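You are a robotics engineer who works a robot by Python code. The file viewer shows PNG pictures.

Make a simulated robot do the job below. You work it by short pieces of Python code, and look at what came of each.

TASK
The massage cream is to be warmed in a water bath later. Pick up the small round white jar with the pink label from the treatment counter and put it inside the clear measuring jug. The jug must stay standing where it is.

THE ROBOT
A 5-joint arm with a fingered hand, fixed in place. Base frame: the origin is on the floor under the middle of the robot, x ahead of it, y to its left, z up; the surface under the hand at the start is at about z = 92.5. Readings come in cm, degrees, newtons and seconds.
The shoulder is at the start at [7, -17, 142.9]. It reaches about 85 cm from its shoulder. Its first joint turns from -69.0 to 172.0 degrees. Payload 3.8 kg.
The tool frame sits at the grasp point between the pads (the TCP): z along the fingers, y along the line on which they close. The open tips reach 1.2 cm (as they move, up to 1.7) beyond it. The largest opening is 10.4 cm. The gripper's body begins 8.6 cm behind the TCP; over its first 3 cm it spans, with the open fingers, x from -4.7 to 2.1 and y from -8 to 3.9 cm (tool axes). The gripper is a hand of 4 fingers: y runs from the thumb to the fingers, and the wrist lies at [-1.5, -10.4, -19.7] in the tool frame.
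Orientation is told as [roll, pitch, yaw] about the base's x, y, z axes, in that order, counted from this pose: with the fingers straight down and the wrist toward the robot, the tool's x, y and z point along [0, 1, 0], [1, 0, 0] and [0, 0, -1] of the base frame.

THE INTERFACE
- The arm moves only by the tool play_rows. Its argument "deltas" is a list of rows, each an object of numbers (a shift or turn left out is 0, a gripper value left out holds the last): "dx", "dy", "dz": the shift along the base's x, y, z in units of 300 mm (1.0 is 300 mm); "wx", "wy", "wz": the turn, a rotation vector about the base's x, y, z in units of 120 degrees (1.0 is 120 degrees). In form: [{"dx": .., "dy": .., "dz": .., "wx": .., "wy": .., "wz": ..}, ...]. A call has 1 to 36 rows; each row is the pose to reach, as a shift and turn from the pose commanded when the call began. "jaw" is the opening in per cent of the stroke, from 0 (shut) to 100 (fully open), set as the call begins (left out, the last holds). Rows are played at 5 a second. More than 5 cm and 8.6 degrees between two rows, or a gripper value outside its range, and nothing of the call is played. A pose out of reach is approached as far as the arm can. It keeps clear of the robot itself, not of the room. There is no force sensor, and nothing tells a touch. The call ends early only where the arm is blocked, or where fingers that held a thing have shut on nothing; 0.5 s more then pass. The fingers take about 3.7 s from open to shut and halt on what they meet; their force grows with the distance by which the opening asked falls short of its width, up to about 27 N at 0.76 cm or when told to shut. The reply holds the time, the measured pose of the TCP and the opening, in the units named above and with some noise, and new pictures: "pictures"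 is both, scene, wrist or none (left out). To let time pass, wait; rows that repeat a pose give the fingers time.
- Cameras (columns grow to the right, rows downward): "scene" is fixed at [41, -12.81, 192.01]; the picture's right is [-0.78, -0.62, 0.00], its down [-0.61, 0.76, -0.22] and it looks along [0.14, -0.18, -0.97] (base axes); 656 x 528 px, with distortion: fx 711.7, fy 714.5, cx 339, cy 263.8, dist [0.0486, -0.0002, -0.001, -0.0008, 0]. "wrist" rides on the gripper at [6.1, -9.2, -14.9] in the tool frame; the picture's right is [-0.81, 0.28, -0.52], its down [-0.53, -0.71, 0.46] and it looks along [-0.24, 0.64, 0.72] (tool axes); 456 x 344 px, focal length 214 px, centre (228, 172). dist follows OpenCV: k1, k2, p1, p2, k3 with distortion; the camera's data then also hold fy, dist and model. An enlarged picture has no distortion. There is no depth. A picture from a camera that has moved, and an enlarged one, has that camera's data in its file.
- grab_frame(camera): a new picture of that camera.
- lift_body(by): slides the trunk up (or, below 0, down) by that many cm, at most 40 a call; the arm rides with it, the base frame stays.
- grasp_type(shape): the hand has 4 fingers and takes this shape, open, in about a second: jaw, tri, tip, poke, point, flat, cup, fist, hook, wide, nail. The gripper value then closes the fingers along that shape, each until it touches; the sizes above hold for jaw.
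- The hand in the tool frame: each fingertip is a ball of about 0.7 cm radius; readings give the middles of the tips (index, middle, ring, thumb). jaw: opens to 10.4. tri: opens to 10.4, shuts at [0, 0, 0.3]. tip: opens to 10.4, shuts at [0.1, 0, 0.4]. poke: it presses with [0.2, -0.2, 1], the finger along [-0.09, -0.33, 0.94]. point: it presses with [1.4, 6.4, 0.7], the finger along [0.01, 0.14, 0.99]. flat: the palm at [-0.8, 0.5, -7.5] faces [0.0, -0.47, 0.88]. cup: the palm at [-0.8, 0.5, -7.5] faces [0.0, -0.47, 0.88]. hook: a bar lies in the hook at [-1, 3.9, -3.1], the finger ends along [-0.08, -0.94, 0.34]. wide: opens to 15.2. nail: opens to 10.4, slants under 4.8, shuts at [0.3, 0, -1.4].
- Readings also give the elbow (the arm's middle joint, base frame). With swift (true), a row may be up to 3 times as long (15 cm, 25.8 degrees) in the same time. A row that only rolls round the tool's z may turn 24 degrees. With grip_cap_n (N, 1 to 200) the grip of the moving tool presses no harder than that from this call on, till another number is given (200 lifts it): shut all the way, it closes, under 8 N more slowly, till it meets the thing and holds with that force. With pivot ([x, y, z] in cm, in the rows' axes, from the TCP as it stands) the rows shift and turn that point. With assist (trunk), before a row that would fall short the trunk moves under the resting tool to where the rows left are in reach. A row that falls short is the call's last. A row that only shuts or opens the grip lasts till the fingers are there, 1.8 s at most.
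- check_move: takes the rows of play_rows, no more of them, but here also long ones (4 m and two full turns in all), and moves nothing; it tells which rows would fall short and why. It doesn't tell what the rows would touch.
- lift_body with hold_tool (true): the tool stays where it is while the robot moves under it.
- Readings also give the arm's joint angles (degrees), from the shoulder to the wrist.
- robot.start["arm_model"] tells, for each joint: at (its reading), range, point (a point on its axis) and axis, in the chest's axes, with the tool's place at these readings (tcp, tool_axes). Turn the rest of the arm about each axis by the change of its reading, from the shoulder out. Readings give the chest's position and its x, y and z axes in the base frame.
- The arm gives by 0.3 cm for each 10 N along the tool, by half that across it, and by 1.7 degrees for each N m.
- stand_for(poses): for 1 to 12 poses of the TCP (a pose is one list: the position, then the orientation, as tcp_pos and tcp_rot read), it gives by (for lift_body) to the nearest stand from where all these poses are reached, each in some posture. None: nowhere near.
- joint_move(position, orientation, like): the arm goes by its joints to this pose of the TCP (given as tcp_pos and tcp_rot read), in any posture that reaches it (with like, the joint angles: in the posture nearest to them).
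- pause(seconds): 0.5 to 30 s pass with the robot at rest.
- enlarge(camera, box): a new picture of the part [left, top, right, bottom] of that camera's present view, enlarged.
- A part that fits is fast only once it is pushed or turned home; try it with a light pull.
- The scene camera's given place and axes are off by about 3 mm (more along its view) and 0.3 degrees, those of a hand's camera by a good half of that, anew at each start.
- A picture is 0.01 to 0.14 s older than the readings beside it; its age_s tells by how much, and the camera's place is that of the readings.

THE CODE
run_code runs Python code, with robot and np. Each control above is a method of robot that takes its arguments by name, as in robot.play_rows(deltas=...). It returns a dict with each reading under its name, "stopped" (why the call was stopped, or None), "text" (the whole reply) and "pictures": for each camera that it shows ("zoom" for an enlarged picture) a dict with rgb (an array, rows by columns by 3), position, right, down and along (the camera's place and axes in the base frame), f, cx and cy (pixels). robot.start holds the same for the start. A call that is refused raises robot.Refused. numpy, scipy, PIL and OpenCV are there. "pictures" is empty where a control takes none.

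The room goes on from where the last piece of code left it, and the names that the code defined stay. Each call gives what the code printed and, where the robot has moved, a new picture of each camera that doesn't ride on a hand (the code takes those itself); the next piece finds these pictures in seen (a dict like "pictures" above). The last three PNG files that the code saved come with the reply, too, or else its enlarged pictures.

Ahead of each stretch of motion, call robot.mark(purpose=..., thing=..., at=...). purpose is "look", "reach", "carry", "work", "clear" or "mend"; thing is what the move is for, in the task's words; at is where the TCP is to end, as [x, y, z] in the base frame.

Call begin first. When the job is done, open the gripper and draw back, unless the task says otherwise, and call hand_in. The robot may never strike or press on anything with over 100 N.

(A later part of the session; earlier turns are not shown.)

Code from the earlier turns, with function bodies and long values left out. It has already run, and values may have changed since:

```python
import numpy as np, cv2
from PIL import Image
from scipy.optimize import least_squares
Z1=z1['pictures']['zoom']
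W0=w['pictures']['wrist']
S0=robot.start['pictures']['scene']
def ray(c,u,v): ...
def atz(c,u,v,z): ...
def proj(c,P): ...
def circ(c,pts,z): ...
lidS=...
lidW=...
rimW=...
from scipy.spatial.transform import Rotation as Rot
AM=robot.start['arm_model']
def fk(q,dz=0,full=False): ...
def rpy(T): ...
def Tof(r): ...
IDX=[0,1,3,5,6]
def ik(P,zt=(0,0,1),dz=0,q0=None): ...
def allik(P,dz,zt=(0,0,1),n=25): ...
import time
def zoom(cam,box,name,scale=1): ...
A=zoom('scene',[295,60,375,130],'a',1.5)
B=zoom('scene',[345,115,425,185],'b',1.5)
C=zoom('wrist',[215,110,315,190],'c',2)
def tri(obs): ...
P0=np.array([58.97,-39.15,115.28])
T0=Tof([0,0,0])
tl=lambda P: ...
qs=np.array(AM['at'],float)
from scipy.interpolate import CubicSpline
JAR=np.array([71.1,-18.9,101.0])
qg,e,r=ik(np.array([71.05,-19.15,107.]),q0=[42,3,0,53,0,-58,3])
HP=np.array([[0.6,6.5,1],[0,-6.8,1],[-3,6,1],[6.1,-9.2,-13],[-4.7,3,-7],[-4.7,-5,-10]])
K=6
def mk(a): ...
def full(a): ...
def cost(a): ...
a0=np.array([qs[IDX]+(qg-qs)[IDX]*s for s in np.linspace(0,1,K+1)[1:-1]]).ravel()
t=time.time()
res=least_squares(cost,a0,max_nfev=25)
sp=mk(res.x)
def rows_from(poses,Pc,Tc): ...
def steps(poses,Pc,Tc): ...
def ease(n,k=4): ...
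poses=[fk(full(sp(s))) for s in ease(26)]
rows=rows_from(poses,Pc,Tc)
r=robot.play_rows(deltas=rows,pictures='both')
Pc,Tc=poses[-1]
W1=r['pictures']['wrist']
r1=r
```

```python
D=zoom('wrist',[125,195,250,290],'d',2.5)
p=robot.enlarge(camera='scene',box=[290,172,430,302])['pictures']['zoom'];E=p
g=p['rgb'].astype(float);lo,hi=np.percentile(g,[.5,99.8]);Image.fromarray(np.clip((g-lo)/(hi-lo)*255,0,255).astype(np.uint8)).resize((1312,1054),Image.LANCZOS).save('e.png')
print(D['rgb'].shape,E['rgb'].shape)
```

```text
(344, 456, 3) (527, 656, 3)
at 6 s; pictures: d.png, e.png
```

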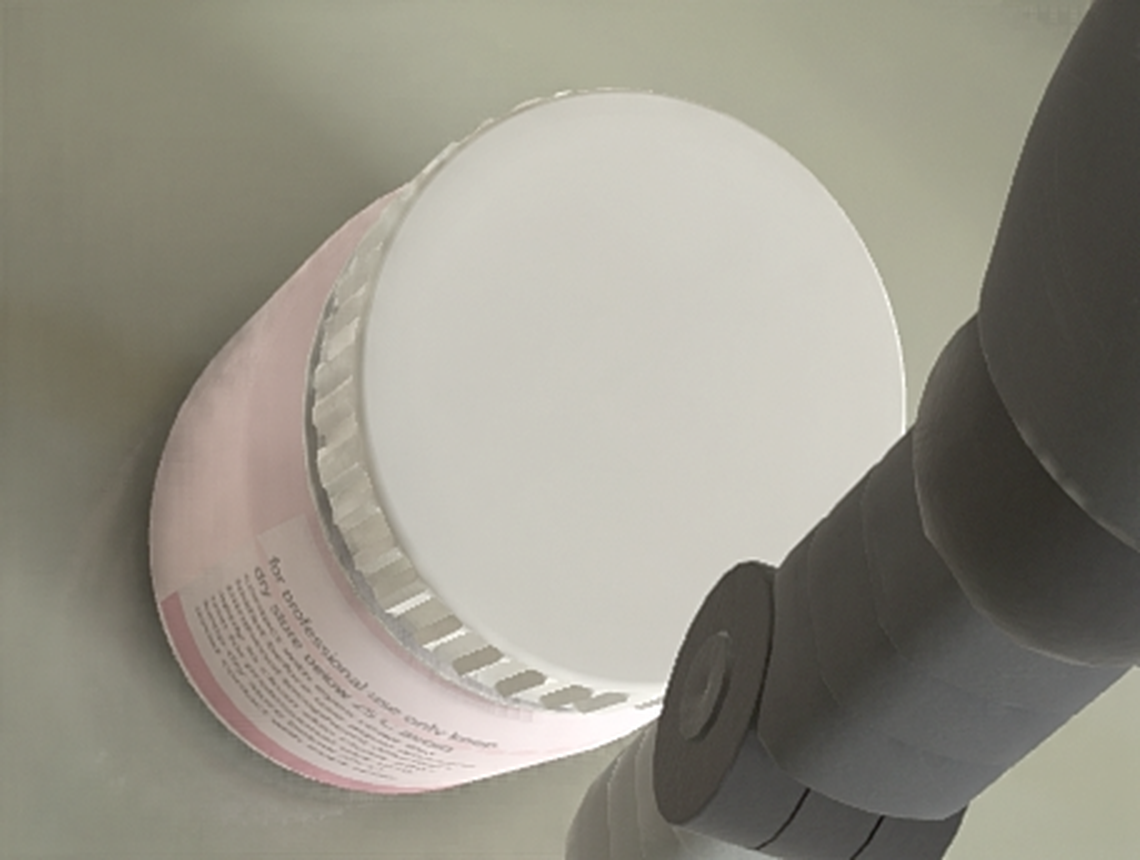

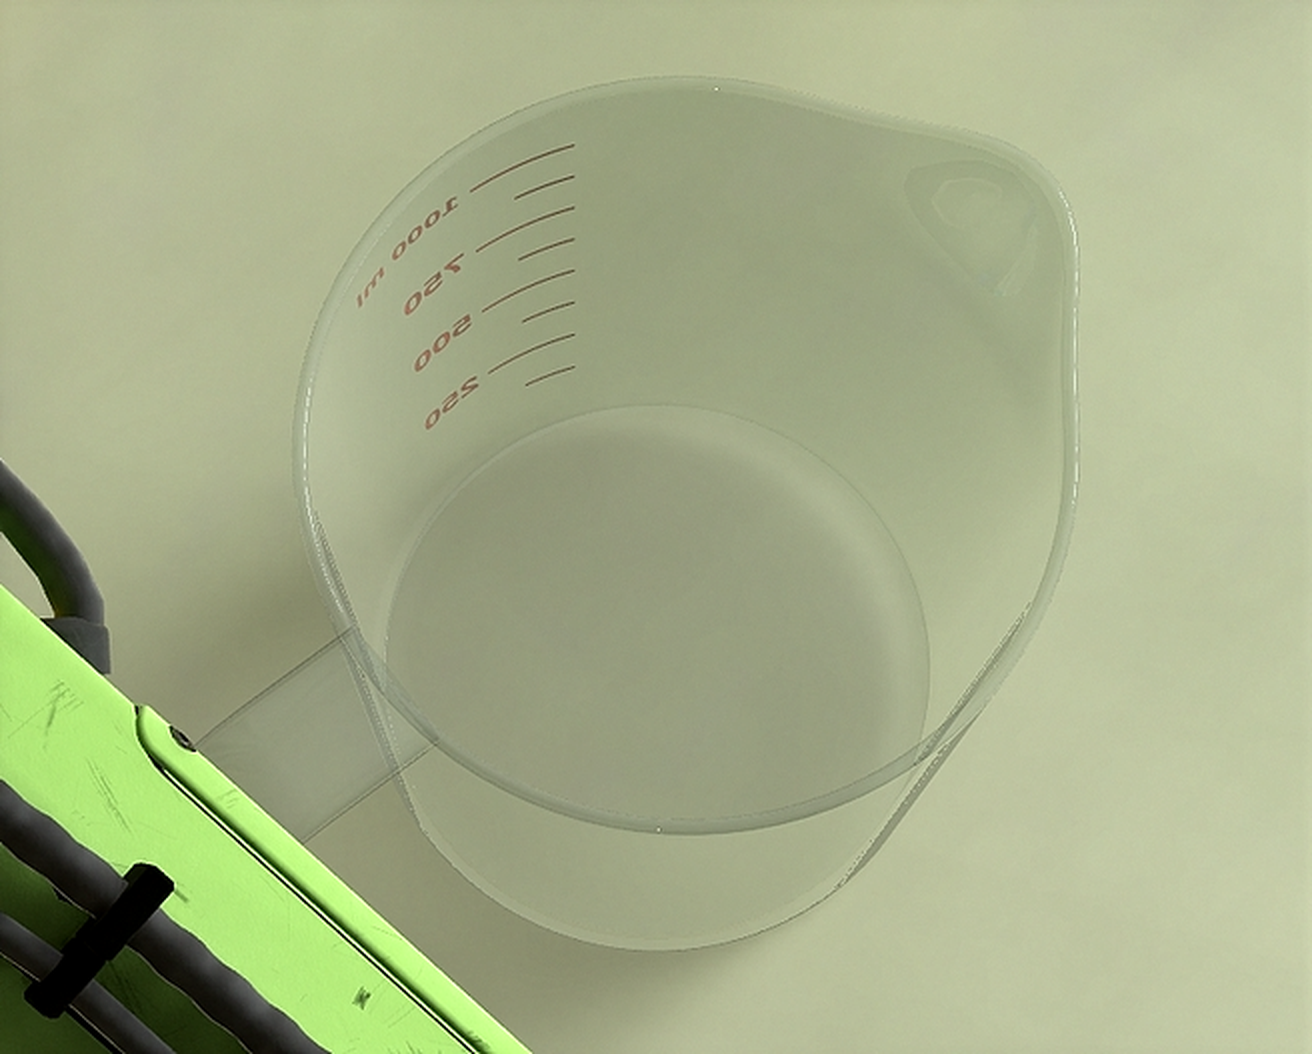

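```python
sc=lambda L,s:[((u+.5)/s-.5,(v+.5)/s-.5) for u,v in L]
lidD=sc([(362,380),(374,280),(420,186),(490,127),(560,98),(620,92),(700,109),(790,168),(860,252),(897,345),(904,410),(375,485),(420,577),(490,642),(560,673),(630,683)],2.5)
for z in (100,100.5,101,101.5): print(z,circ(Z1,lidS,z),circ(W0,lidW,z),circ(D,lidD,z))
botD=sc([(150,530),(160,600),(195,680),(250,741),(320,781),(390,794)],2.5)
for z in (92.5,93,93.5): print(z,circ(D,botD,z))
lidbot=sc([(314,410),(322,480),(352,555),(385,611),(425,648),(470,679),(520,699),(580,712)],2.5)
for z in (99,99.5,100): print(z,circ(D,lidbot,z))
rimO=sc([(292,450),(310,340),(370,225),(470,133),(570,88),(680,74),(310,560),(360,670),(470,773),(570,820),(680,835),(800,819),(900,778),(1030,640),(1070,540)],2)
rimI=sc([(309,450),(326,343),(383,235),(478,148),(575,104),(680,91),(480,760),(575,803),(680,818),(800,802),(890,765),(1053,540)],2)
botI=sc([(386,650),(405,560),(470,472),(560,420),(660,404),(760,424),(850,485),(910,575),(929,670)],2)
botO=sc([(425,830),(480,890),(560,934),(660,951),(760,933),(835,888)],2)
for z in (106,106.5,107): print(z,circ(E,rimO,z),circ(E,rimI,z))
for z in (92.5,92.8,93,93.5): print(z,circ(E,botI,z),circ(E,botO,z),circ(E,botI+botO,z))
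print(tri([(S0,135,282),(W1,413/3,457/3)]),tri([(S0,133,308),(W1,172/3,466/3)]),tri([(S0,174,312),(W1,301/3,737/3),(W0,53/2,243/2)]),tri([(S0,173,331),(W1,213/3,759/3)]))
Pm=np.array(r1['tcp_pos']);Tm=Tof(r1['tcp_rot'])
for f in r1['fingertips']: print(proj(W1,Pm+Tm@f)*3)
```

```text
100 (array([ 71.51, -18.97,   3.32]), np.float64(0.05)) (array([ 71.76, -18.4 ,   3.5 ]), np.float64(0.12)) (array([ 71.  , -19.53,   3.51]), np.float64(0.08))
100.5 (array([ 71.34, -18.94,   3.31]), np.float64(0.05)) (array([ 71.39, -18.64,   3.44]), np.float64(0.12)) (array([ 70.81, -19.37,   3.43]), np.float64(0.08))
101 (array([ 71.17, -18.91,   3.29]), np.float64(0.05)) (array([ 71.03, -18.88,   3.38]), np.float64(0.12)) (array([ 70.62, -19.2 ,   3.35]), np.float64(0.08))
101.5 (array([ 71.01, -18.87,   3.27]), np.float64(0.05)) (array([ 70.67, -19.12,   3.33]), np.float64(0.12)) (array([ 70.42, -19.03,   3.27]), np.float64(0.07))
92.5 (array([ 70.86, -19.37,   3.91]), np.float64(0.01))
93 (array([ 70.71, -19.25,   3.84]), np.float64(0.01))
93.5 (array([ 70.57, -19.12,   3.78]), np.float64(0.01))
99 (array([ 70.9 , -19.42,   3.56]), np.float64(0.02))
99.5 (array([ 70.72, -19.27,   3.49]), np.float64(0.02))
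100 (array([ 70.53, -19.11,   3.41]), np.float64(0.02))
106 (array([ 53.84, -33.9 ,   6.08]), np.float64(0.04)) (array([ 53.83, -33.9 ,   5.82]), np.float64(0.03))
106.5 (array([ 53.76, -33.78,   6.04]), np.float64(0.04)) (array([ 53.75, -33.77,   5.79]), np.float64(0.03))
107 (array([ 53.69, -33.65,   6.01]), np.float64(0.04)) (array([ 53.68, -33.65,   5.75]), np.float64(0.03))
92.5 (array([ 53.82, -33.76,   4.81]), np.float64(0.03)) (array([ 53.67, -33.55,   4.89]), np.float64(0.01)) (array([ 53.71, -33.61,   4.93]), np.float64(0.15))
92.8 (array([ 53.78, -33.7 ,   4.79]), np.float64(0.03)) (array([ 53.63, -33.49,   4.87]), np.float64(0.01)) (array([ 53.67, -33.55,   4.91]), np.float64(0.15))
93 (array([ 53.76, -33.66,   4.78]), np.float64(0.03)) (array([ 53.61, -33.45,   4.87]), np.float64(0.01)) (array([ 53.65, -33.51,   4.9 ]), np.float64(0.15))
93.5 (array([ 53.69, -33.55,   4.76]), np.float64(0.03)) (array([ 53.54, -33.35,   4.84]), np.float64(0.01)) (array([ 53.58, -33.4 ,   4.88]), np.float64(0.14))
(array([ 69.59, -11.08, 111.41]), [0.03, 0.03]) (array([ 67.37,  -8.65, 112.05]), [0.16, 0.16]) (array([ 68.77, -11.09,  92.7 ]), [0.38, 0.39, 0.08]) (array([66.54, -9.12, 95.44]), [0.28, 0.28])
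[[719.64 499.73]]
[[809.82 606.05]]
[[885.33 642.45]]
[[595.63 866.48]]
at 6 s; pictures: none, as the robot has not moved
```

```python
def cs(c):
    c=dict(c);c['position']=c['position']-np.array([.35,.2,0]);return c
def cw(c):
    c=dict(c);c['position']=c['position']-0.15*c['right'];return c
for n,o in dict(pip=[(cs(A),280/1.5,642/1.5),(cw(C),294/2,322/2)],dip=[(cs(A),232/1.5,680/1.5),(cw(C),201/2,401/2)],thip=[(cs(B),534/1.5,630/1.5),(cw(W0),408/2,539/2)]).items():
    P,e=tri(o);print(n,tl(P),e)
for z in (-1,-1.5,-2,-2.5): print(tl(atz(cs(B),534/1.5,630/1.5,115.28-z)),tl(atz(cw(W0),408/2,539/2,115.28-z)))
for z in (100.5,101,101.5): print(z,circ(cs(Z1),lidS,z),circ(cw(W0),lidW,z),circ(cw(D),lidD,z))
for z in (106.5,107,107.5): print(z,circ(cs(E),rimO,z),circ(cw(W0),rimW,z))
```

```text
pip [ 1.59  4.44 -3.57] [0.06, 0.06]
dip [ 1.38  5.31 -1.15] [0.05, 0.05]
thip [ 0.99 -5.33 -1.93] [0.03, 0.03]
[ 0.65 -5.18 -1.  ] [ 0.64 -5.04 -1.  ]
[ 0.81 -5.27 -1.5 ] [ 0.84 -5.19 -1.5 ]
[ 0.98 -5.35 -2.  ] [ 1.04 -5.34 -2.  ]
[ 1.15 -5.44 -2.5 ] [ 1.24 -5.48 -2.5 ]
100.5 (array([ 70.99, -19.14,   3.31]), np.float64(0.05)) (array([ 71.3 , -18.55,   3.43]), np.float64(0.12)) (array([ 70.75, -19.22,   3.41]), np.float64(0.08))
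101 (array([ 70.82, -19.11,   3.29]), np.float64(0.05)) (array([ 70.94, -18.8 ,   3.38]), np.float64(0.12)) (array([ 70.56, -19.05,   3.33]), np.float64(0.08))
101.5 (array([ 70.66, -19.07,   3.27]), np.float64(0.05)) (array([ 70.57, -19.04,   3.32]), np.float64(0.12)) (array([ 70.37, -18.88,   3.25]), np.float64(0.07))
106.5 (array([ 53.41, -33.98,   6.04]), np.float64(0.04)) (array([ 53.24, -33.66,   6.06]), np.float64(0.11))
107 (array([ 53.34, -33.85,   6.01]), np.float64(0.04)) (array([ 53.17, -33.65,   5.93]), np.float64(0.1))
107.5 (array([ 53.26, -33.73,   5.97]), np.float64(0.04)) (array([ 53.1 , -33.63,   5.81]), np.float64(0.1))
at 6 s; pictures: none, as the robot has not moved
```

```python
qc=qg.copy()
def plan(Ps,zts=None):
    q=qc.copy();out=[]
    for i,P in enumerate(Ps):
        q,e,_=ik(np.array(P,float),(0,0,1) if zts is None else zts[i],q0=q);assert e<.02,(P,e);out.append(fk(q))
    return out,q
def go(Ps,zts=None,**kw):
    global qc,Pc,Tc
    poses,q=plan(Ps,zts);print('steps',steps(poses,Pc,Tc))
    r=robot.play_rows(deltas=rows_from(poses,Pc,Tc),**kw);print(r['text'])
    qc=q;Pc,Tc=poses[-1];print('cmd',Pc,rpy(Tc));return r
G=np.array([70.6,-19.05,100.85])
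r=go([Pc+(G-Pc)*s for s in ease(7,3)],jaw=84,pictures='wrist')
F=zoom('wrist',[140,130,300,300],'f',2.5)
print(proj(cw(F),[70.6,-19.02,101.3])*2.5)
Pm=np.array(r['tcp_pos']);Tm=Tof(r['tcp_rot'])
im=np.array(Image.open('f.png'))
th=np.linspace(0,2*np.pi,40)
for u,v in proj(cw(F),np.c_[70.6+3.28*np.cos(th),-19.02+3.28*np.sin(th),101.3+0*th])*2.5: cv2.circle(im,(int(u),int(v)),2,(255,0,0),-1)
for f in r['fingertips']:
    u,v=proj(cw(F),Pm+Tm@f)[0]*2.5;cv2.circle(im,(int(u),int(v)),4,(0,0,255),-1)
Image.fromarray(im).save('f.png')
```

```text
steps (np.float64(1.2334504448903494), np.float64(0.0724280250315497))
time: 8.3
tcp_pos: [70.61, -19.11, 100.9]
tcp_rot: [-0.1, 0.1, -5.1]
grip_width: 8.76
shape: tip
fingertips: [[0.03, 5.02, 0.42], [-0.93, -0.34, -4.77], [-2.52, -0.68, -5.54], [0.03, -5.06, 0.31]]
joint angles: [41.1, 3.0, 0.0, 57.2, 0.0, -61.4, 3.8]
elbow: [31.74, -18.92, 119.13]
joints allow a turn about the tool's z of: [0.0, 0.0]
trunk travel left (down, up): [-88.2, 5.8]
chest position: [0.13, -0.09, 143.08]
chest axes: [[1.0, 0.0, 0.0], [0.0, 1.0, 0.0002], [0.0, -0.0002, 1.0]]
cmd [ 70.6  -19.05 100.85] [ 0.  -0.  -4.9]
[[618.81 402.74]]
at 8 s; pictures: scene, f.png
```

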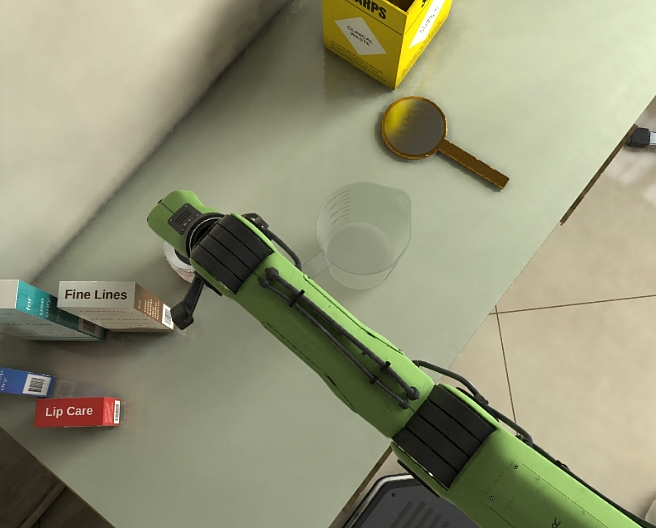

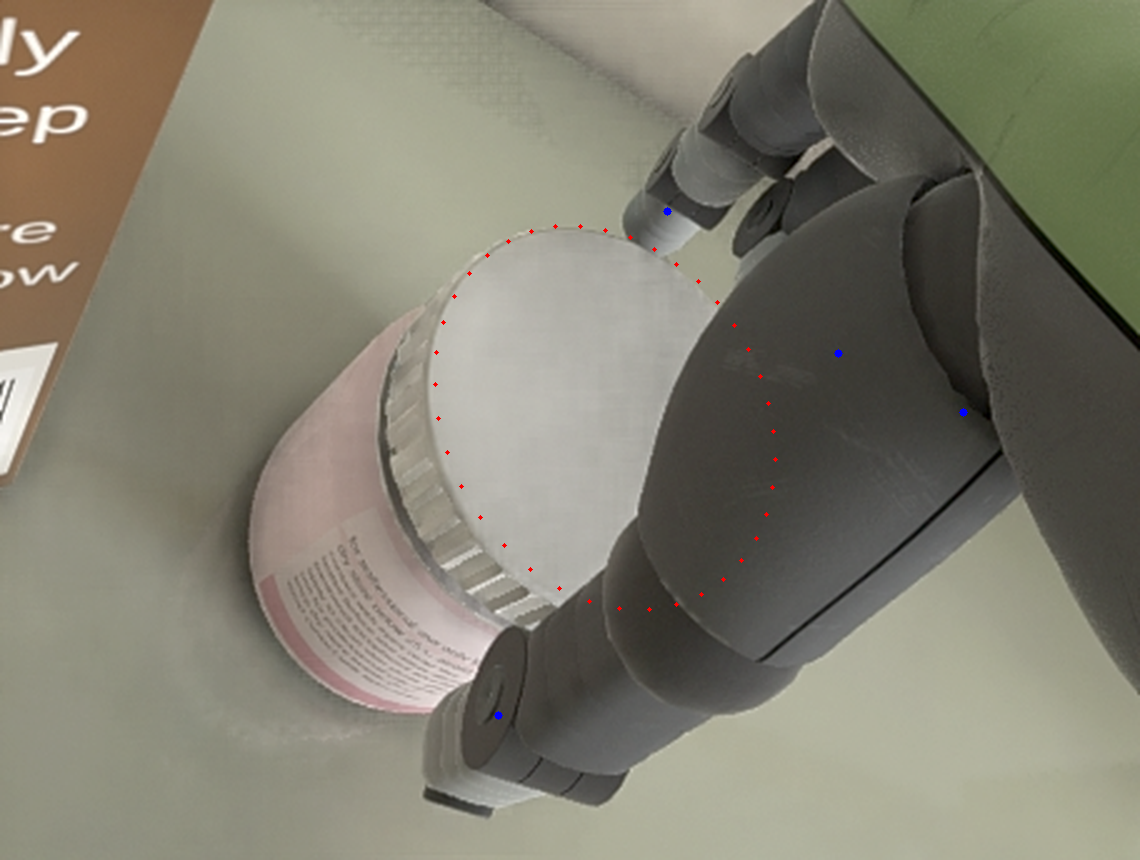

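```python
r=robot.play_rows(deltas=[{'dz':0}],jaw=0,grip_cap_n=20);print(r['text'])
F2=zoom('wrist',[140,130,300,300],'f2',2.5);rg=r
```

```text
time: 10.6
tcp_pos: [70.55, -19.18, 100.81]
tcp_rot: [-0.1, 0.0, -5.1]
grip_width: 6.02
shape: tip
fingertips: [[0.02, 3.76, 0.43], [-0.91, -0.24, -5.4], [-2.58, -0.77, -6.11], [-0.02, -3.71, 0.37]]
joint angles: [41.2, 3.0, 0.0, 57.1, 0.0, -61.3, 3.8]
elbow: [31.44, -18.79, 119.46]
joints allow a turn about the tool's z of: [0.0, 0.0]
trunk travel left (down, up): [-88.2, 5.8]
chest position: [0.14, -0.08, 143.08]
chest axes: [[1.0, 0.0, 0.0], [0.0, 1.0, 0.0], [0.0, 0.0, 1.0]]
at 11 s; pictures: scene, f2.png
```

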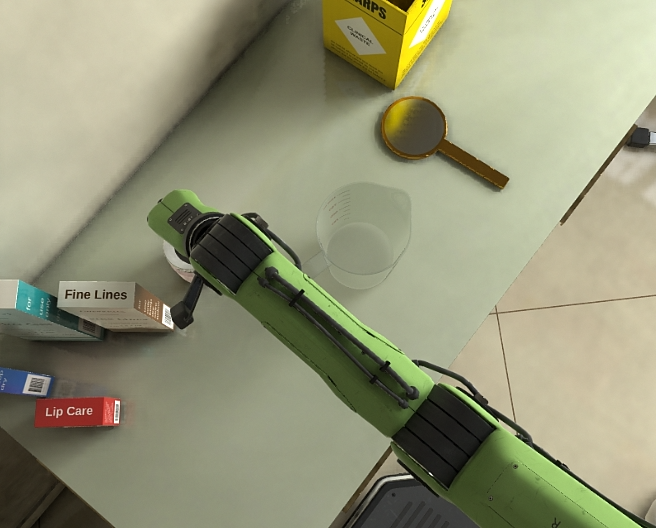

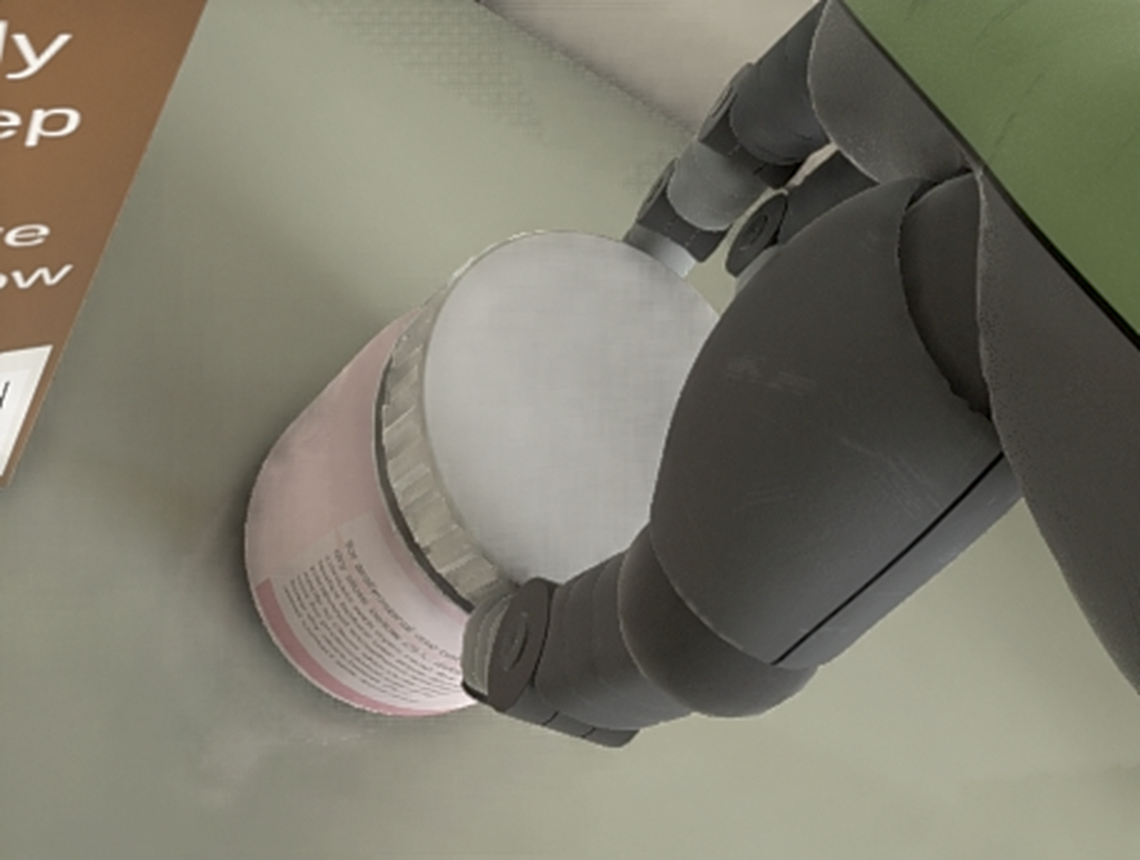

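```python
robot.mark(purpose='carry',thing='small round white jar with the pink label, into the clear measuring jug',at=[53.2,-33.7,101.1])
r=go([G+np.array([0,0,4.0])*s for s in ease(5,3)])
F3=zoom('wrist',[140,130,300,300],'f3',2.5)
for z in (118,112,106,101): print(ik(np.array([53.2,-33.7,z]),q0=qc))
```

```text
steps (np.float64(1.3333333333333002), np.float64(0.06108177315207863))
time: 12.0
tcp_pos: [70.57, -19.04, 104.94]
tcp_rot: [-0.1, 0.1, -5.1]
grip_width: 6.0
shape: tip
fingertips: [[0.02, 3.76, 0.43], [-0.94, -0.16, -5.8], [-2.45, -0.49, -6.51], [-0.02, -3.71, 0.37]]
joint angles: [42.1, 3.1, 0.0, 63.6, 0.0, -68.8, 3.7]
elbow: [31.87, -18.8, 119.9]
joints allow a turn about the tool's z of: [0.0, 0.0]
trunk travel left (down, up): [-88.2, 5.8]
chest position: [0.19, -0.11, 143.08]
chest axes: [[1.0, 0.0, -0.0004], [0.0, 1.0, 0.0003], [0.0004, -0.0003, 1.0]]
cmd [ 70.6  -19.05 104.85] [ 0.   -0.   -5.08]
(array([  29.66,   24.58,    0.  ,  113.45,    0.  , -114.45,   36.95]), np.float64(1.499999970899779e-06), array([  0.  ,  -0.  , -43.75]))
(array([  22.06,   23.92,    0.  ,  110.75,    0.  , -104.19,   38.68]), np.float64(1.499999964238441e-06), array([  0.  ,  -0.  , -42.05]))
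(array([ 15.92,  22.93,   0.  , 106.05,   0.  , -92.74,  38.53]), np.float64(1.4999999509157647e-06), array([  0.  ,  -0.  , -39.07]))
(array([ 12.18,  21.81,   0.  , 100.52,   0.  , -82.61,  37.15]), np.float64(1.4999999775611172e-06), array([  0.  ,  -0.  , -36.01]))
at 12 s; pictures: scene, f3.png
```

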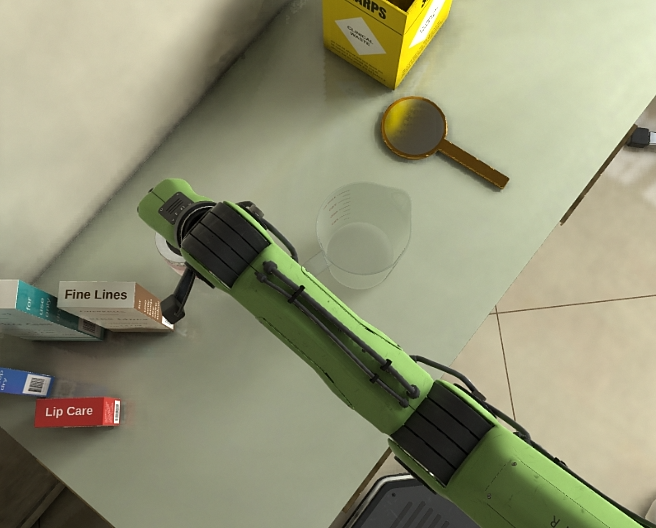

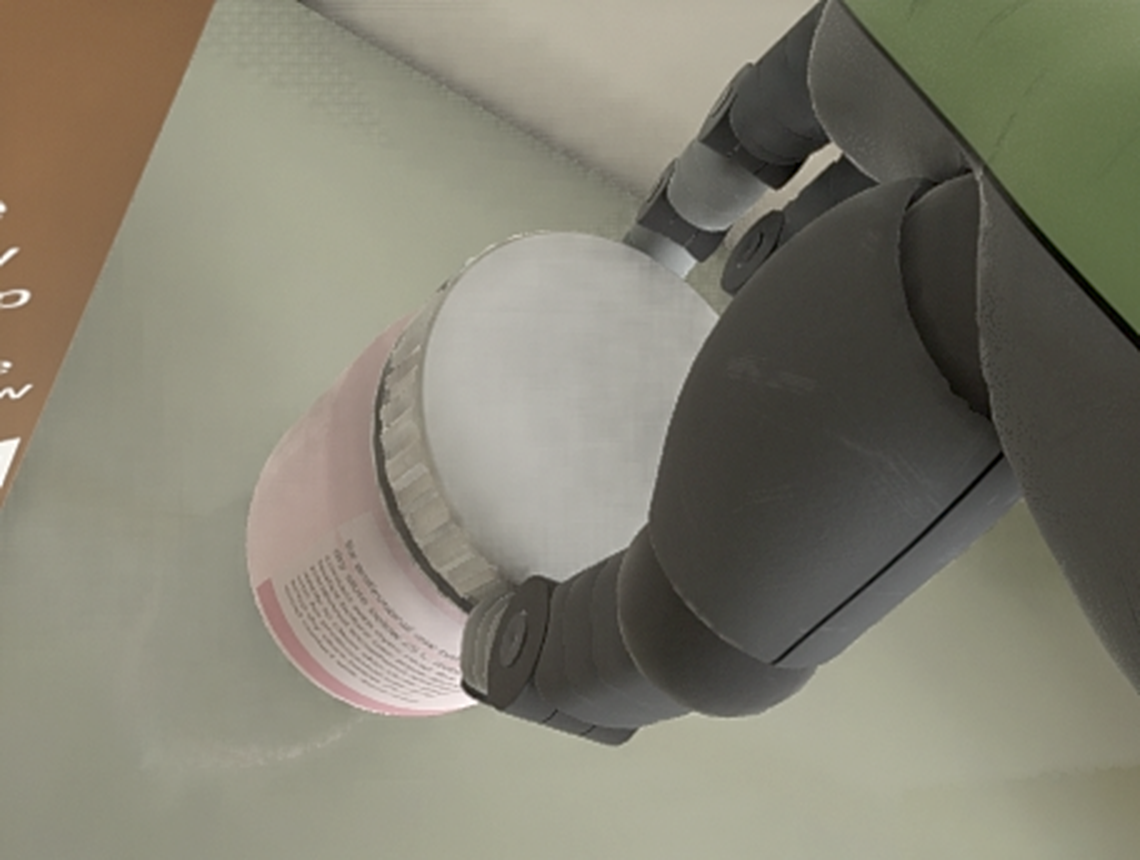

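```python
Pm=np.array(r['tcp_pos']);Tm=Tof(r['tcp_rot'])
def atx(c,u,v,x,Pm,Tm):
    o=Tm.T@(c['position']-Pm);d=Tm.T@ray(c,u,v);return o+d*(x-o[0])/d[0]
for n,(u,v),xs in (('pip',(718,113),(1.2,1.4)),('dip',(654,195),(.8,1.0)),('thip',(514,638),(.9,1.1)),('midpip',(752,252),(-.4,-.1))):
    print(n,[atx(cw(F3),u/2.5,v/2.5,x,Pm,Tm) for x in xs])
JUG=np.array([53.28,-33.75,107.])
H=JUG+Tof([0,0,-38])@[0.3,0,0];H[2]=117.2
# rise, then bend over toward the jug
S=Pc.copy();ctrl=np.array([S,[S[0]-.5,S[1]-.4,116.5],[S[0]-3,S[1]-2.5,120.5],H])
u=np.linspace(0,1,200)[:,None];cur=(1-u)**3*ctrl[0]+3*u*(1-u)**2*ctrl[1]+3*u*u*(1-u)*ctrl[2]+u**3*ctrl[3]
L=np.r_[0,np.cumsum(np.linalg.norm(np.diff(cur,axis=0),axis=1))]
Ps=[np.array([np.interp(s*L[-1],L,cur[:,k]) for k in range(3)]) for s in ease(20,5)]
for P in Ps: print(P,np.linalg.norm(P[:2]-JUG[:2]).round(1),(P[2]-8.4).round(1))
poses,q=plan(Ps);print(q,steps(poses,Pc,Tc))
ck=robot.check_move(deltas=rows_from(poses,Pc,Tc))['text'];print(ck)
if ck.startswith('every row is in reach'):
    r=go(Ps,pictures='wrist');r2=r
    F4=zoom('wrist',[110,130,310,320],'f4',3)
```

```text
pip [array([ 1.2 ,  4.42, -3.16]), array([ 1.4 ,  3.89, -3.62])]
dip [array([ 0.8 ,  4.47, -0.56]), array([ 1.  ,  3.97, -1.08])]
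thip [array([ 0.9 , -4.38, -1.42]), array([ 1.1 , -4.56, -1.92])]
midpip [array([-0.4 ,  2.67, -2.62]), array([-0.1 ,  2.13, -3.17])]
[ 70.58 -19.06 105.24] 22.7 96.8
[ 70.54 -19.1  106.02] 22.6 97.6
[ 70.46 -19.16 107.2 ] 22.5 98.8
[ 70.31 -19.29 108.76] 22.3 100.4
[ 70.03 -19.52 110.68] 22.0 102.3
[ 69.59 -19.89 112.56] 21.4 104.2
[ 68.92 -20.45 114.31] 20.5 105.9
[ 67.96 -21.26 115.81] 19.3 107.4
[ 66.74 -22.29 116.94] 17.7 108.5
[ 65.35 -23.46 117.68] 15.9 109.3
[ 63.89 -24.7  118.09] 13.9 109.7
[ 62.4  -25.96 118.28] 12.0 109.9
[ 60.9  -27.22 118.31] 10.0 109.9
[ 59.4  -28.49 118.22] 8.1 109.8
[ 57.91 -29.75 118.05] 6.1 109.7
[ 56.42 -31.01 117.81] 4.2 109.4
[ 55.24 -32.01 117.59] 2.6 109.2
[ 54.35 -32.76 117.4 ] 1.5 109.0
[ 53.76 -33.26 117.27] 0.7 108.9
[ 53.46 -33.51 117.2 ] 0.3 108.8
[  28.84   24.15    0.    112.83    0.   -112.76   36.58] (np.float64(1.9620174021576537), np.float64(3.928790754803514))
every row is in reach
fingertips at the last pose, as now bent (base frame): [[56.2, -36.0, 116.9], [52.7, -34.0, 123.1], [51.4, -35.0, 123.7], [50.8, -31.0, 117.0]]
steps (np.float64(1.9620174021576537), np.float64(3.928790754803514))
time: 16.4
tcp_pos: [53.4, -33.51, 117.37]
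tcp_rot: [0.2, 0.0, -42.8]
grip_width: 5.99
shape: tip
fingertips: [[0.02, 3.76, 0.43], [-0.94, -0.16, -5.8], [-2.45, -0.49, -6.51], [-0.02, -3.71, 0.37]]
joint angles: [28.6, 24.1, 0.0, 113.0, 0.0, -112.6, 36.7]
elbow: [24.31, -30.78, 117.21]
joints allow a turn about the tool's z of: [0.0, 0.0]
trunk travel left (down, up): [-88.2, 5.8]
chest position: [0.12, -0.05, 143.1]
chest axes: [[1.0, 0.0, -0.0004], [0.0, 1.0, 0.0005], [0.0004, -0.0005, 1.0]]
cmd [ 53.46 -33.51 117.2 ] [  0.    -0.   -42.87]
at 17 s; pictures: scene, f4.png
```

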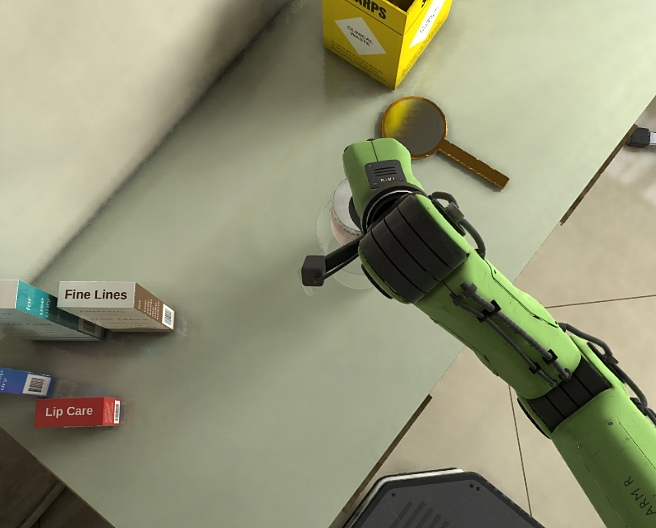

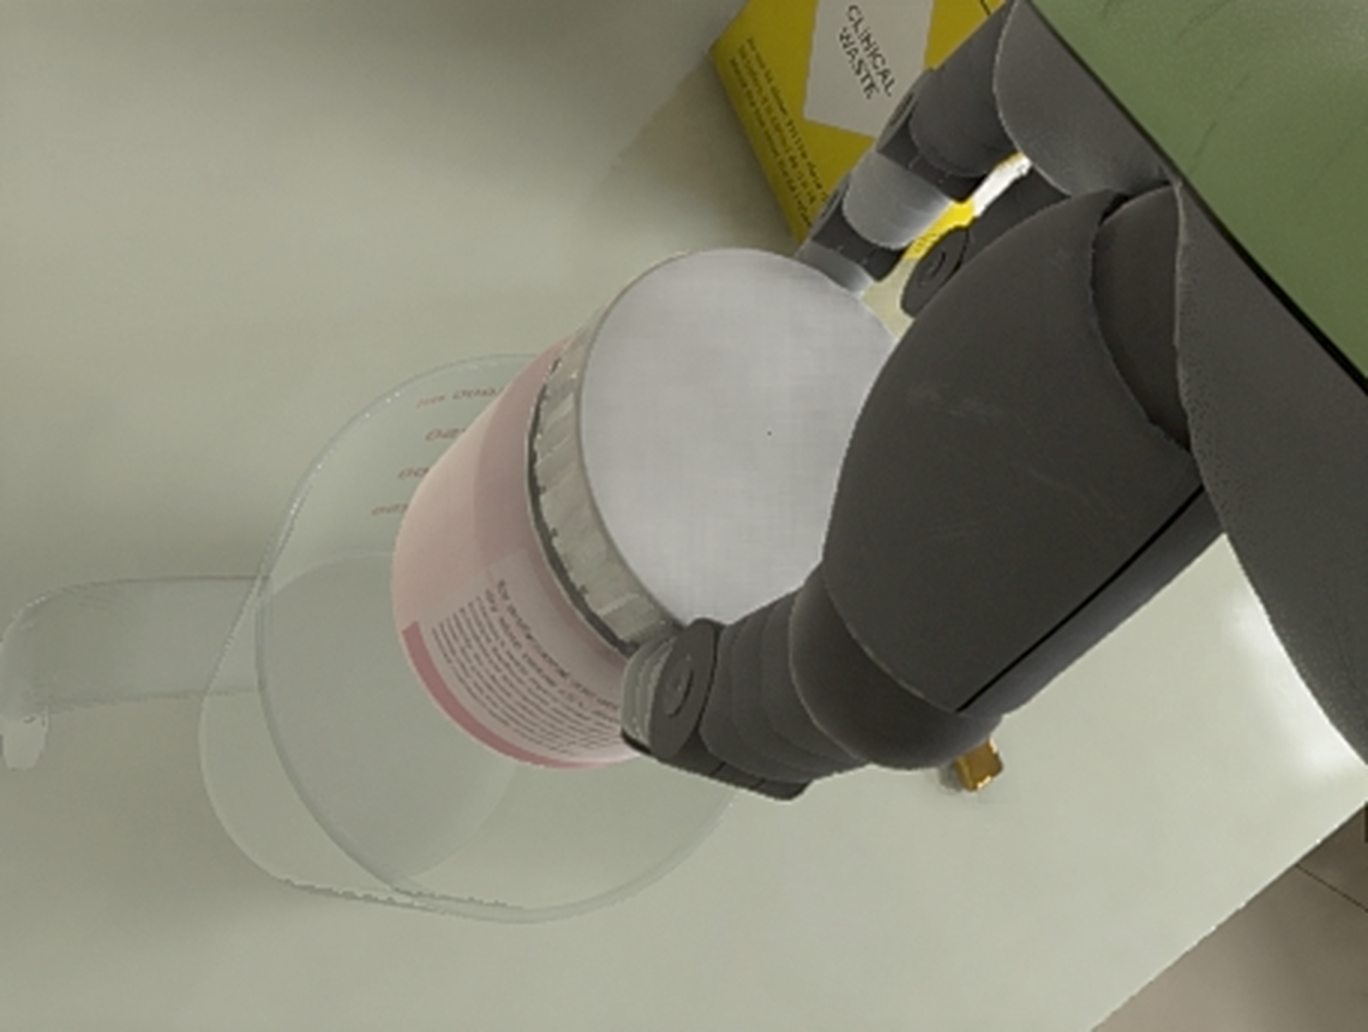

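```python
rim4=sc([(500,353),(430,367),(360,410),(300,482),(264,570),(254,640),(270,735),(315,820),(380,880),(450,912),(530,923),(610,904),(680,860),(725,810)],3)
Pm=np.array(r2['tcp_pos']);Tm=Tof(r2['tcp_rot'])
for z in (106.5,107,107.5,108):
    c,e=circ(cw(F4),rim4,z);print(z,c,e,'tool',Tm.T@(np.r_[c[:2],z]-Pm),circ(F4,rim4,z)[0])
bot4=sc([(199,745),(207,795),(235,845),(280,880),(370,552),(320,562),(510,790),(470,845)],3)
for z in (92.5,93): print(circ(cw(F4),bot4,z))
lid4=sc([(580,420),(590,350),(625,295),(680,258),(730,249),(790,261),(850,298),(890,340),(592,500),(625,570),(670,617)],3)
for h in (.2,.5,.8):
    c,e=circ(cw(F4),lid4,Pm[2]+h);print(h,c,e,'tool',Tm.T@(np.r_[c[:2],Pm[2]+h]-Pm))
Gs=zoom('scene',[290,125,450,300],'g',1.8)
```

```text
106.5 [ 53.36 -33.81   6.12] 0.06 tool [-0.29  0.17 10.87] [ 53.31 -33.96   6.14]
107 [ 53.31 -33.59   6.  ] 0.06 tool [-0.16 -0.01 10.37] [ 53.27 -33.74   6.02]
107.5 [ 53.26 -33.37   5.88] 0.06 tool [-0.03 -0.2   9.87] [ 53.22 -33.52   5.9 ]
108 [ 53.22 -33.15   5.76] 0.05 tool [ 0.11 -0.38  9.37] [ 53.17 -33.3    5.78]
(array([ 53.21, -33.59,   4.98]), np.float64(0.02))
(array([ 53.18, -33.45,   4.92]), np.float64(0.02))
0.2 [ 53.59 -33.28   3.3 ] 0.04 tool [ 0.3  -0.02 -0.2 ]
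0.5 [ 53.54 -33.06   3.23] 0.04 tool [ 0.43 -0.2  -0.5 ]
0.8 [ 53.48 -32.84   3.17] 0.03 tool [ 0.55 -0.4  -0.8 ]
at 17 s; pictures: g.png
```

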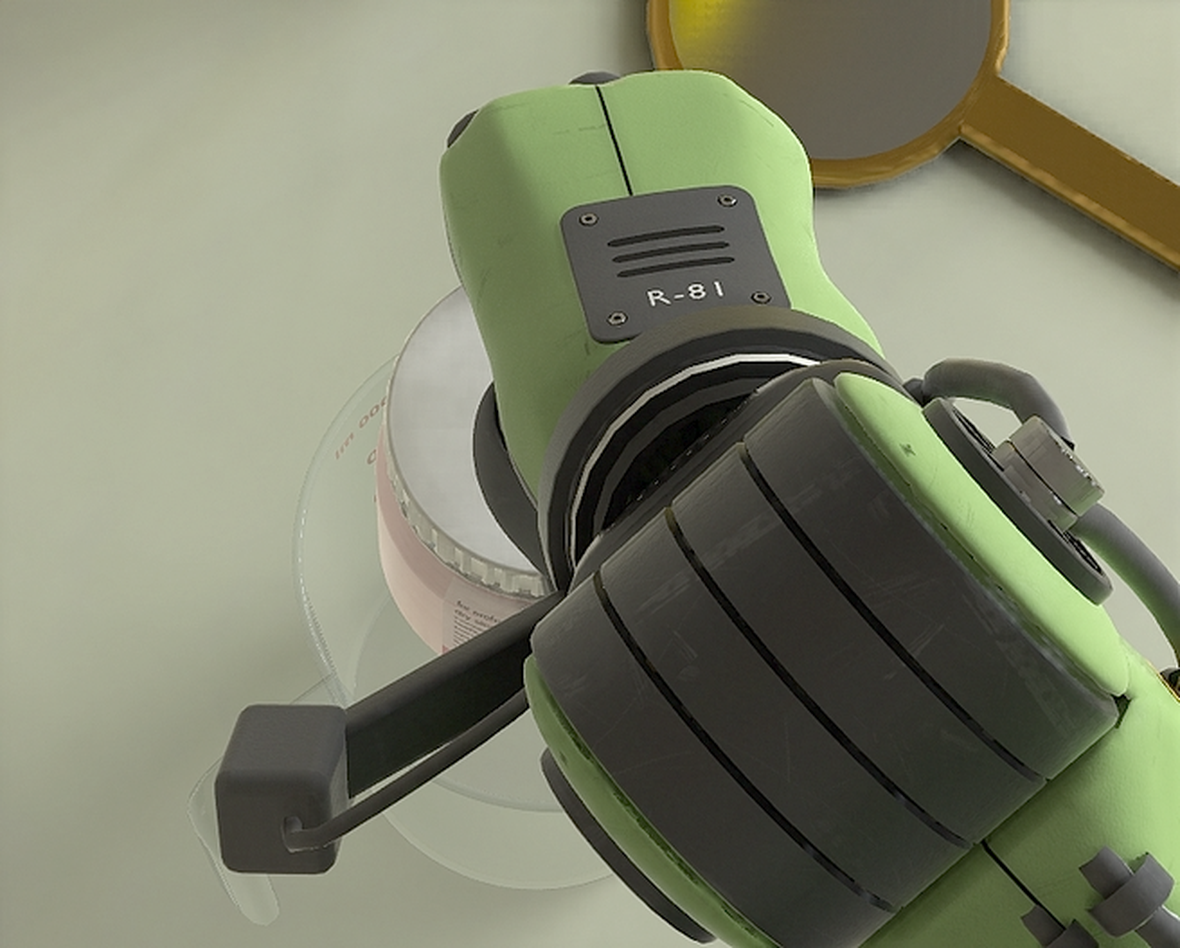

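```python
Hn=np.array([53.43,-33.7,106.0]);S=Pc.copy()
r=go([S+(Hn-S)*s for s in ease(12,4)],pictures='wrist');r3=r
F5=zoom('wrist',[110,130,310,320],'f5',3)
```

```text
steps (np.float64(1.2446227557995235), np.float64(0.5797514091855976))
time: 19.8
tcp_pos: [53.46, -33.65, 106.08]
tcp_rot: [0.1, 0.2, -38.9]
grip_width: 5.99
shape: tip
fingertips: [[0.02, 3.76, 0.43], [-0.94, -0.16, -5.8], [-2.45, -0.49, -6.51], [-0.02, -3.71, 0.37]]
joint angles: [16.2, 22.7, 0.0, 105.6, 0.0, -92.6, 38.4]
elbow: [18.47, -29.96, 113.87]
joints allow a turn about the tool's z of: [0.0, 0.0]
trunk travel left (down, up): [-88.2, 5.8]
chest position: [0.12, -0.04, 143.1]
chest axes: [[1.0, 0.0, -0.0004], [0.0, 1.0, 0.0005], [0.0004, -0.0005, 1.0]]
cmd [ 53.43 -33.7  106.  ] [  0.    -0.   -38.87]
at 20 s; pictures: scene, f5.png
```

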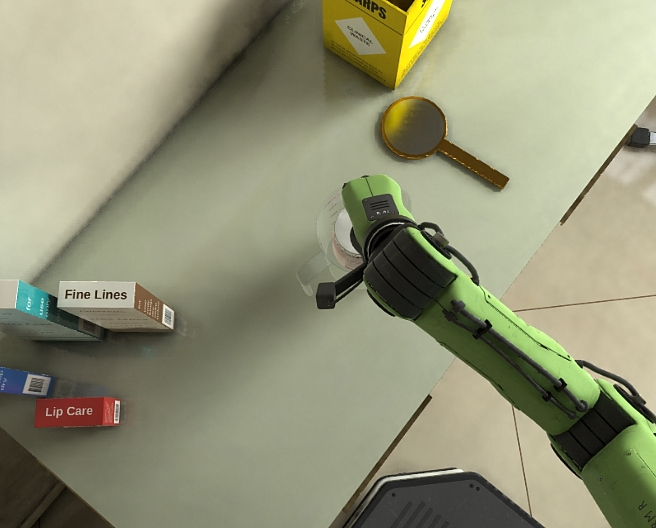

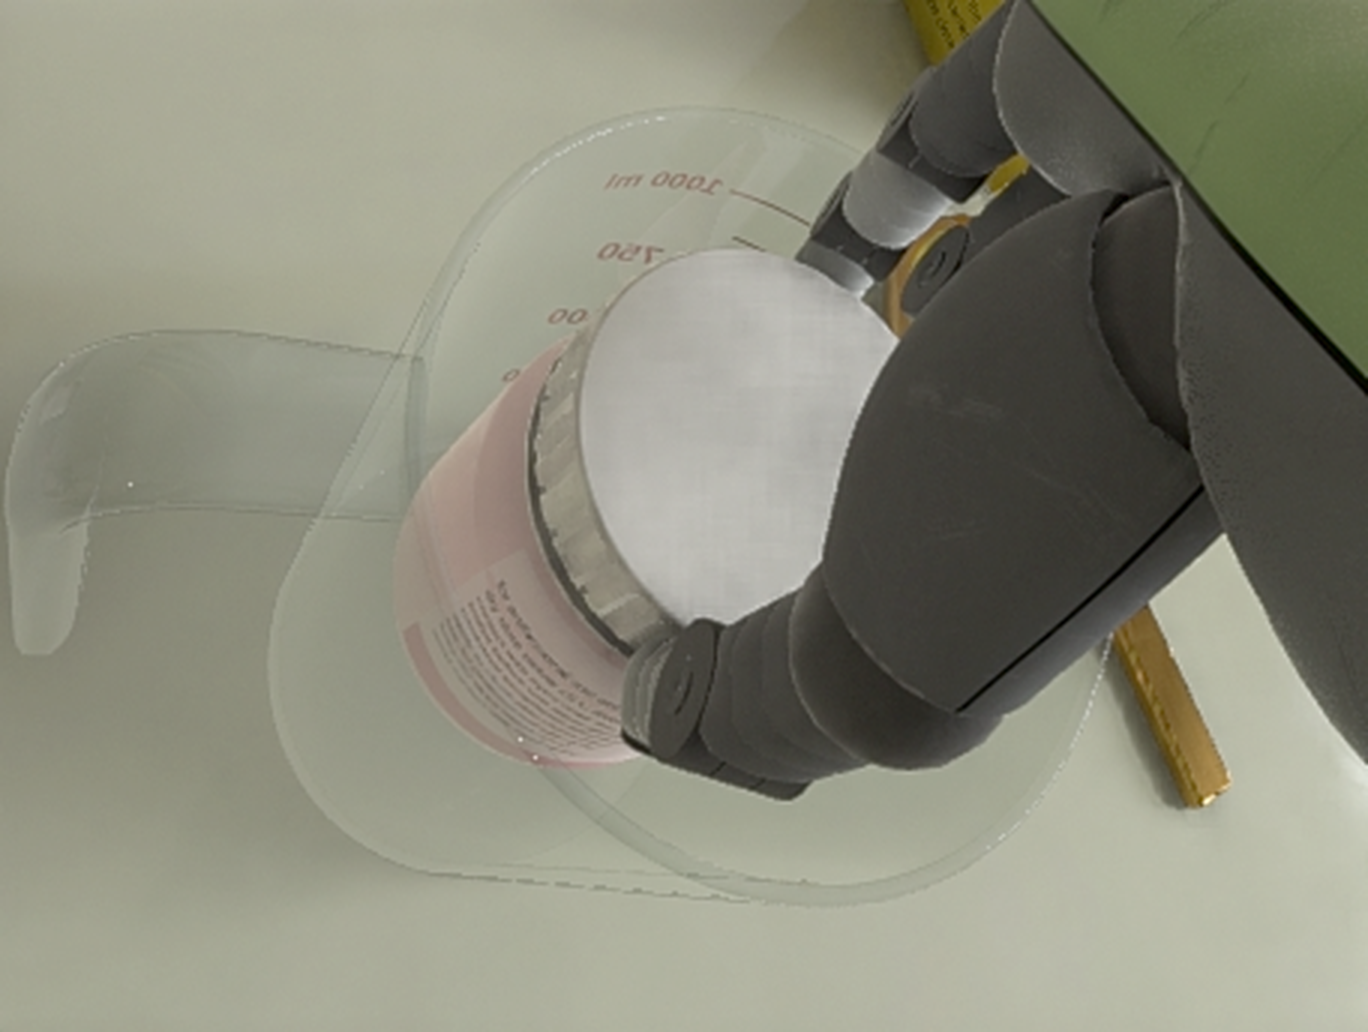

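```python
rim5=sc([(860,150),(780,117),(700,106),(620,116),(540,155),(470,225),(420,330),(404,440),(415,560),(460,680),(540,785),(630,852),(730,895),(830,908),(920,892),(1000,850),(1070,765),(1108,660)],3)
Pm=np.array(r3['tcp_pos']);Tm=Tof(r3['tcp_rot'])
for z in (106.4,106.7,107,107.3):
    c,e=circ(cw(F5),rim5,z);print(z,c,e,'tool',Tm.T@(np.r_[c[:2],z]-Pm))
print(Tm.T@(F5['position']-Pm))
```

```text
106.4 [ 53.33 -34.06   6.28] 0.1 tool [-0.4   0.16 -0.32]
106.7 [ 53.27 -33.83   6.15] 0.1 tool [-0.26 -0.04 -0.62]
107 [ 53.2  -33.6    6.02] 0.1 tool [-0.12 -0.24 -0.92]
107.3 [ 53.14 -33.38   5.9 ] 0.09 tool [ 0.01 -0.42 -1.22]
[  6.11  -9.2  -14.95]
at 20 s; pictures: none, as the robot has not moved
```

```python
Hn=np.array([53.35,-33.64,101.1]);S=Pc.copy()
r=go([S+(Hn-S)*s for s in (.08,.22,.39,.56,.70,.81,.89,.945,.98,1)],pictures='wrist');r4=r
F6=zoom('wrist',[110,100,330,320],'f6',3)
Gs=zoom('scene',[290,172,430,302],'g',2)
```

```text
steps (np.float64(0.8331734513279591), np.float64(0.5154038248738547))
time: 22.6
tcp_pos: [53.34, -33.44, 101.26]
tcp_rot: [0.1, 0.2, -36.0]
grip_width: 5.99
shape: tip
fingertips: [[0.02, 3.76, 0.43], [-0.94, -0.16, -5.8], [-2.45, -0.49, -6.51], [-0.02, -3.71, 0.37]]
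joint angles: [12.6, 21.6, 0.0, 100.4, 0.0, -82.9, 37.0]
elbow: [16.65, -29.41, 112.95]
joints allow a turn about the tool's z of: [0.0, 0.0]
trunk travel left (down, up): [-88.2, 5.8]
chest position: [0.09, -0.02, 143.1]
chest axes: [[1.0, 0.0, -0.0002], [0.0, 1.0, 0.0003], [0.0002, -0.0003, 1.0]]
cmd [ 53.35 -33.64 101.1 ] [  0.    -0.   -35.84]
at 23 s; pictures: scene, f6.png, g.png
```

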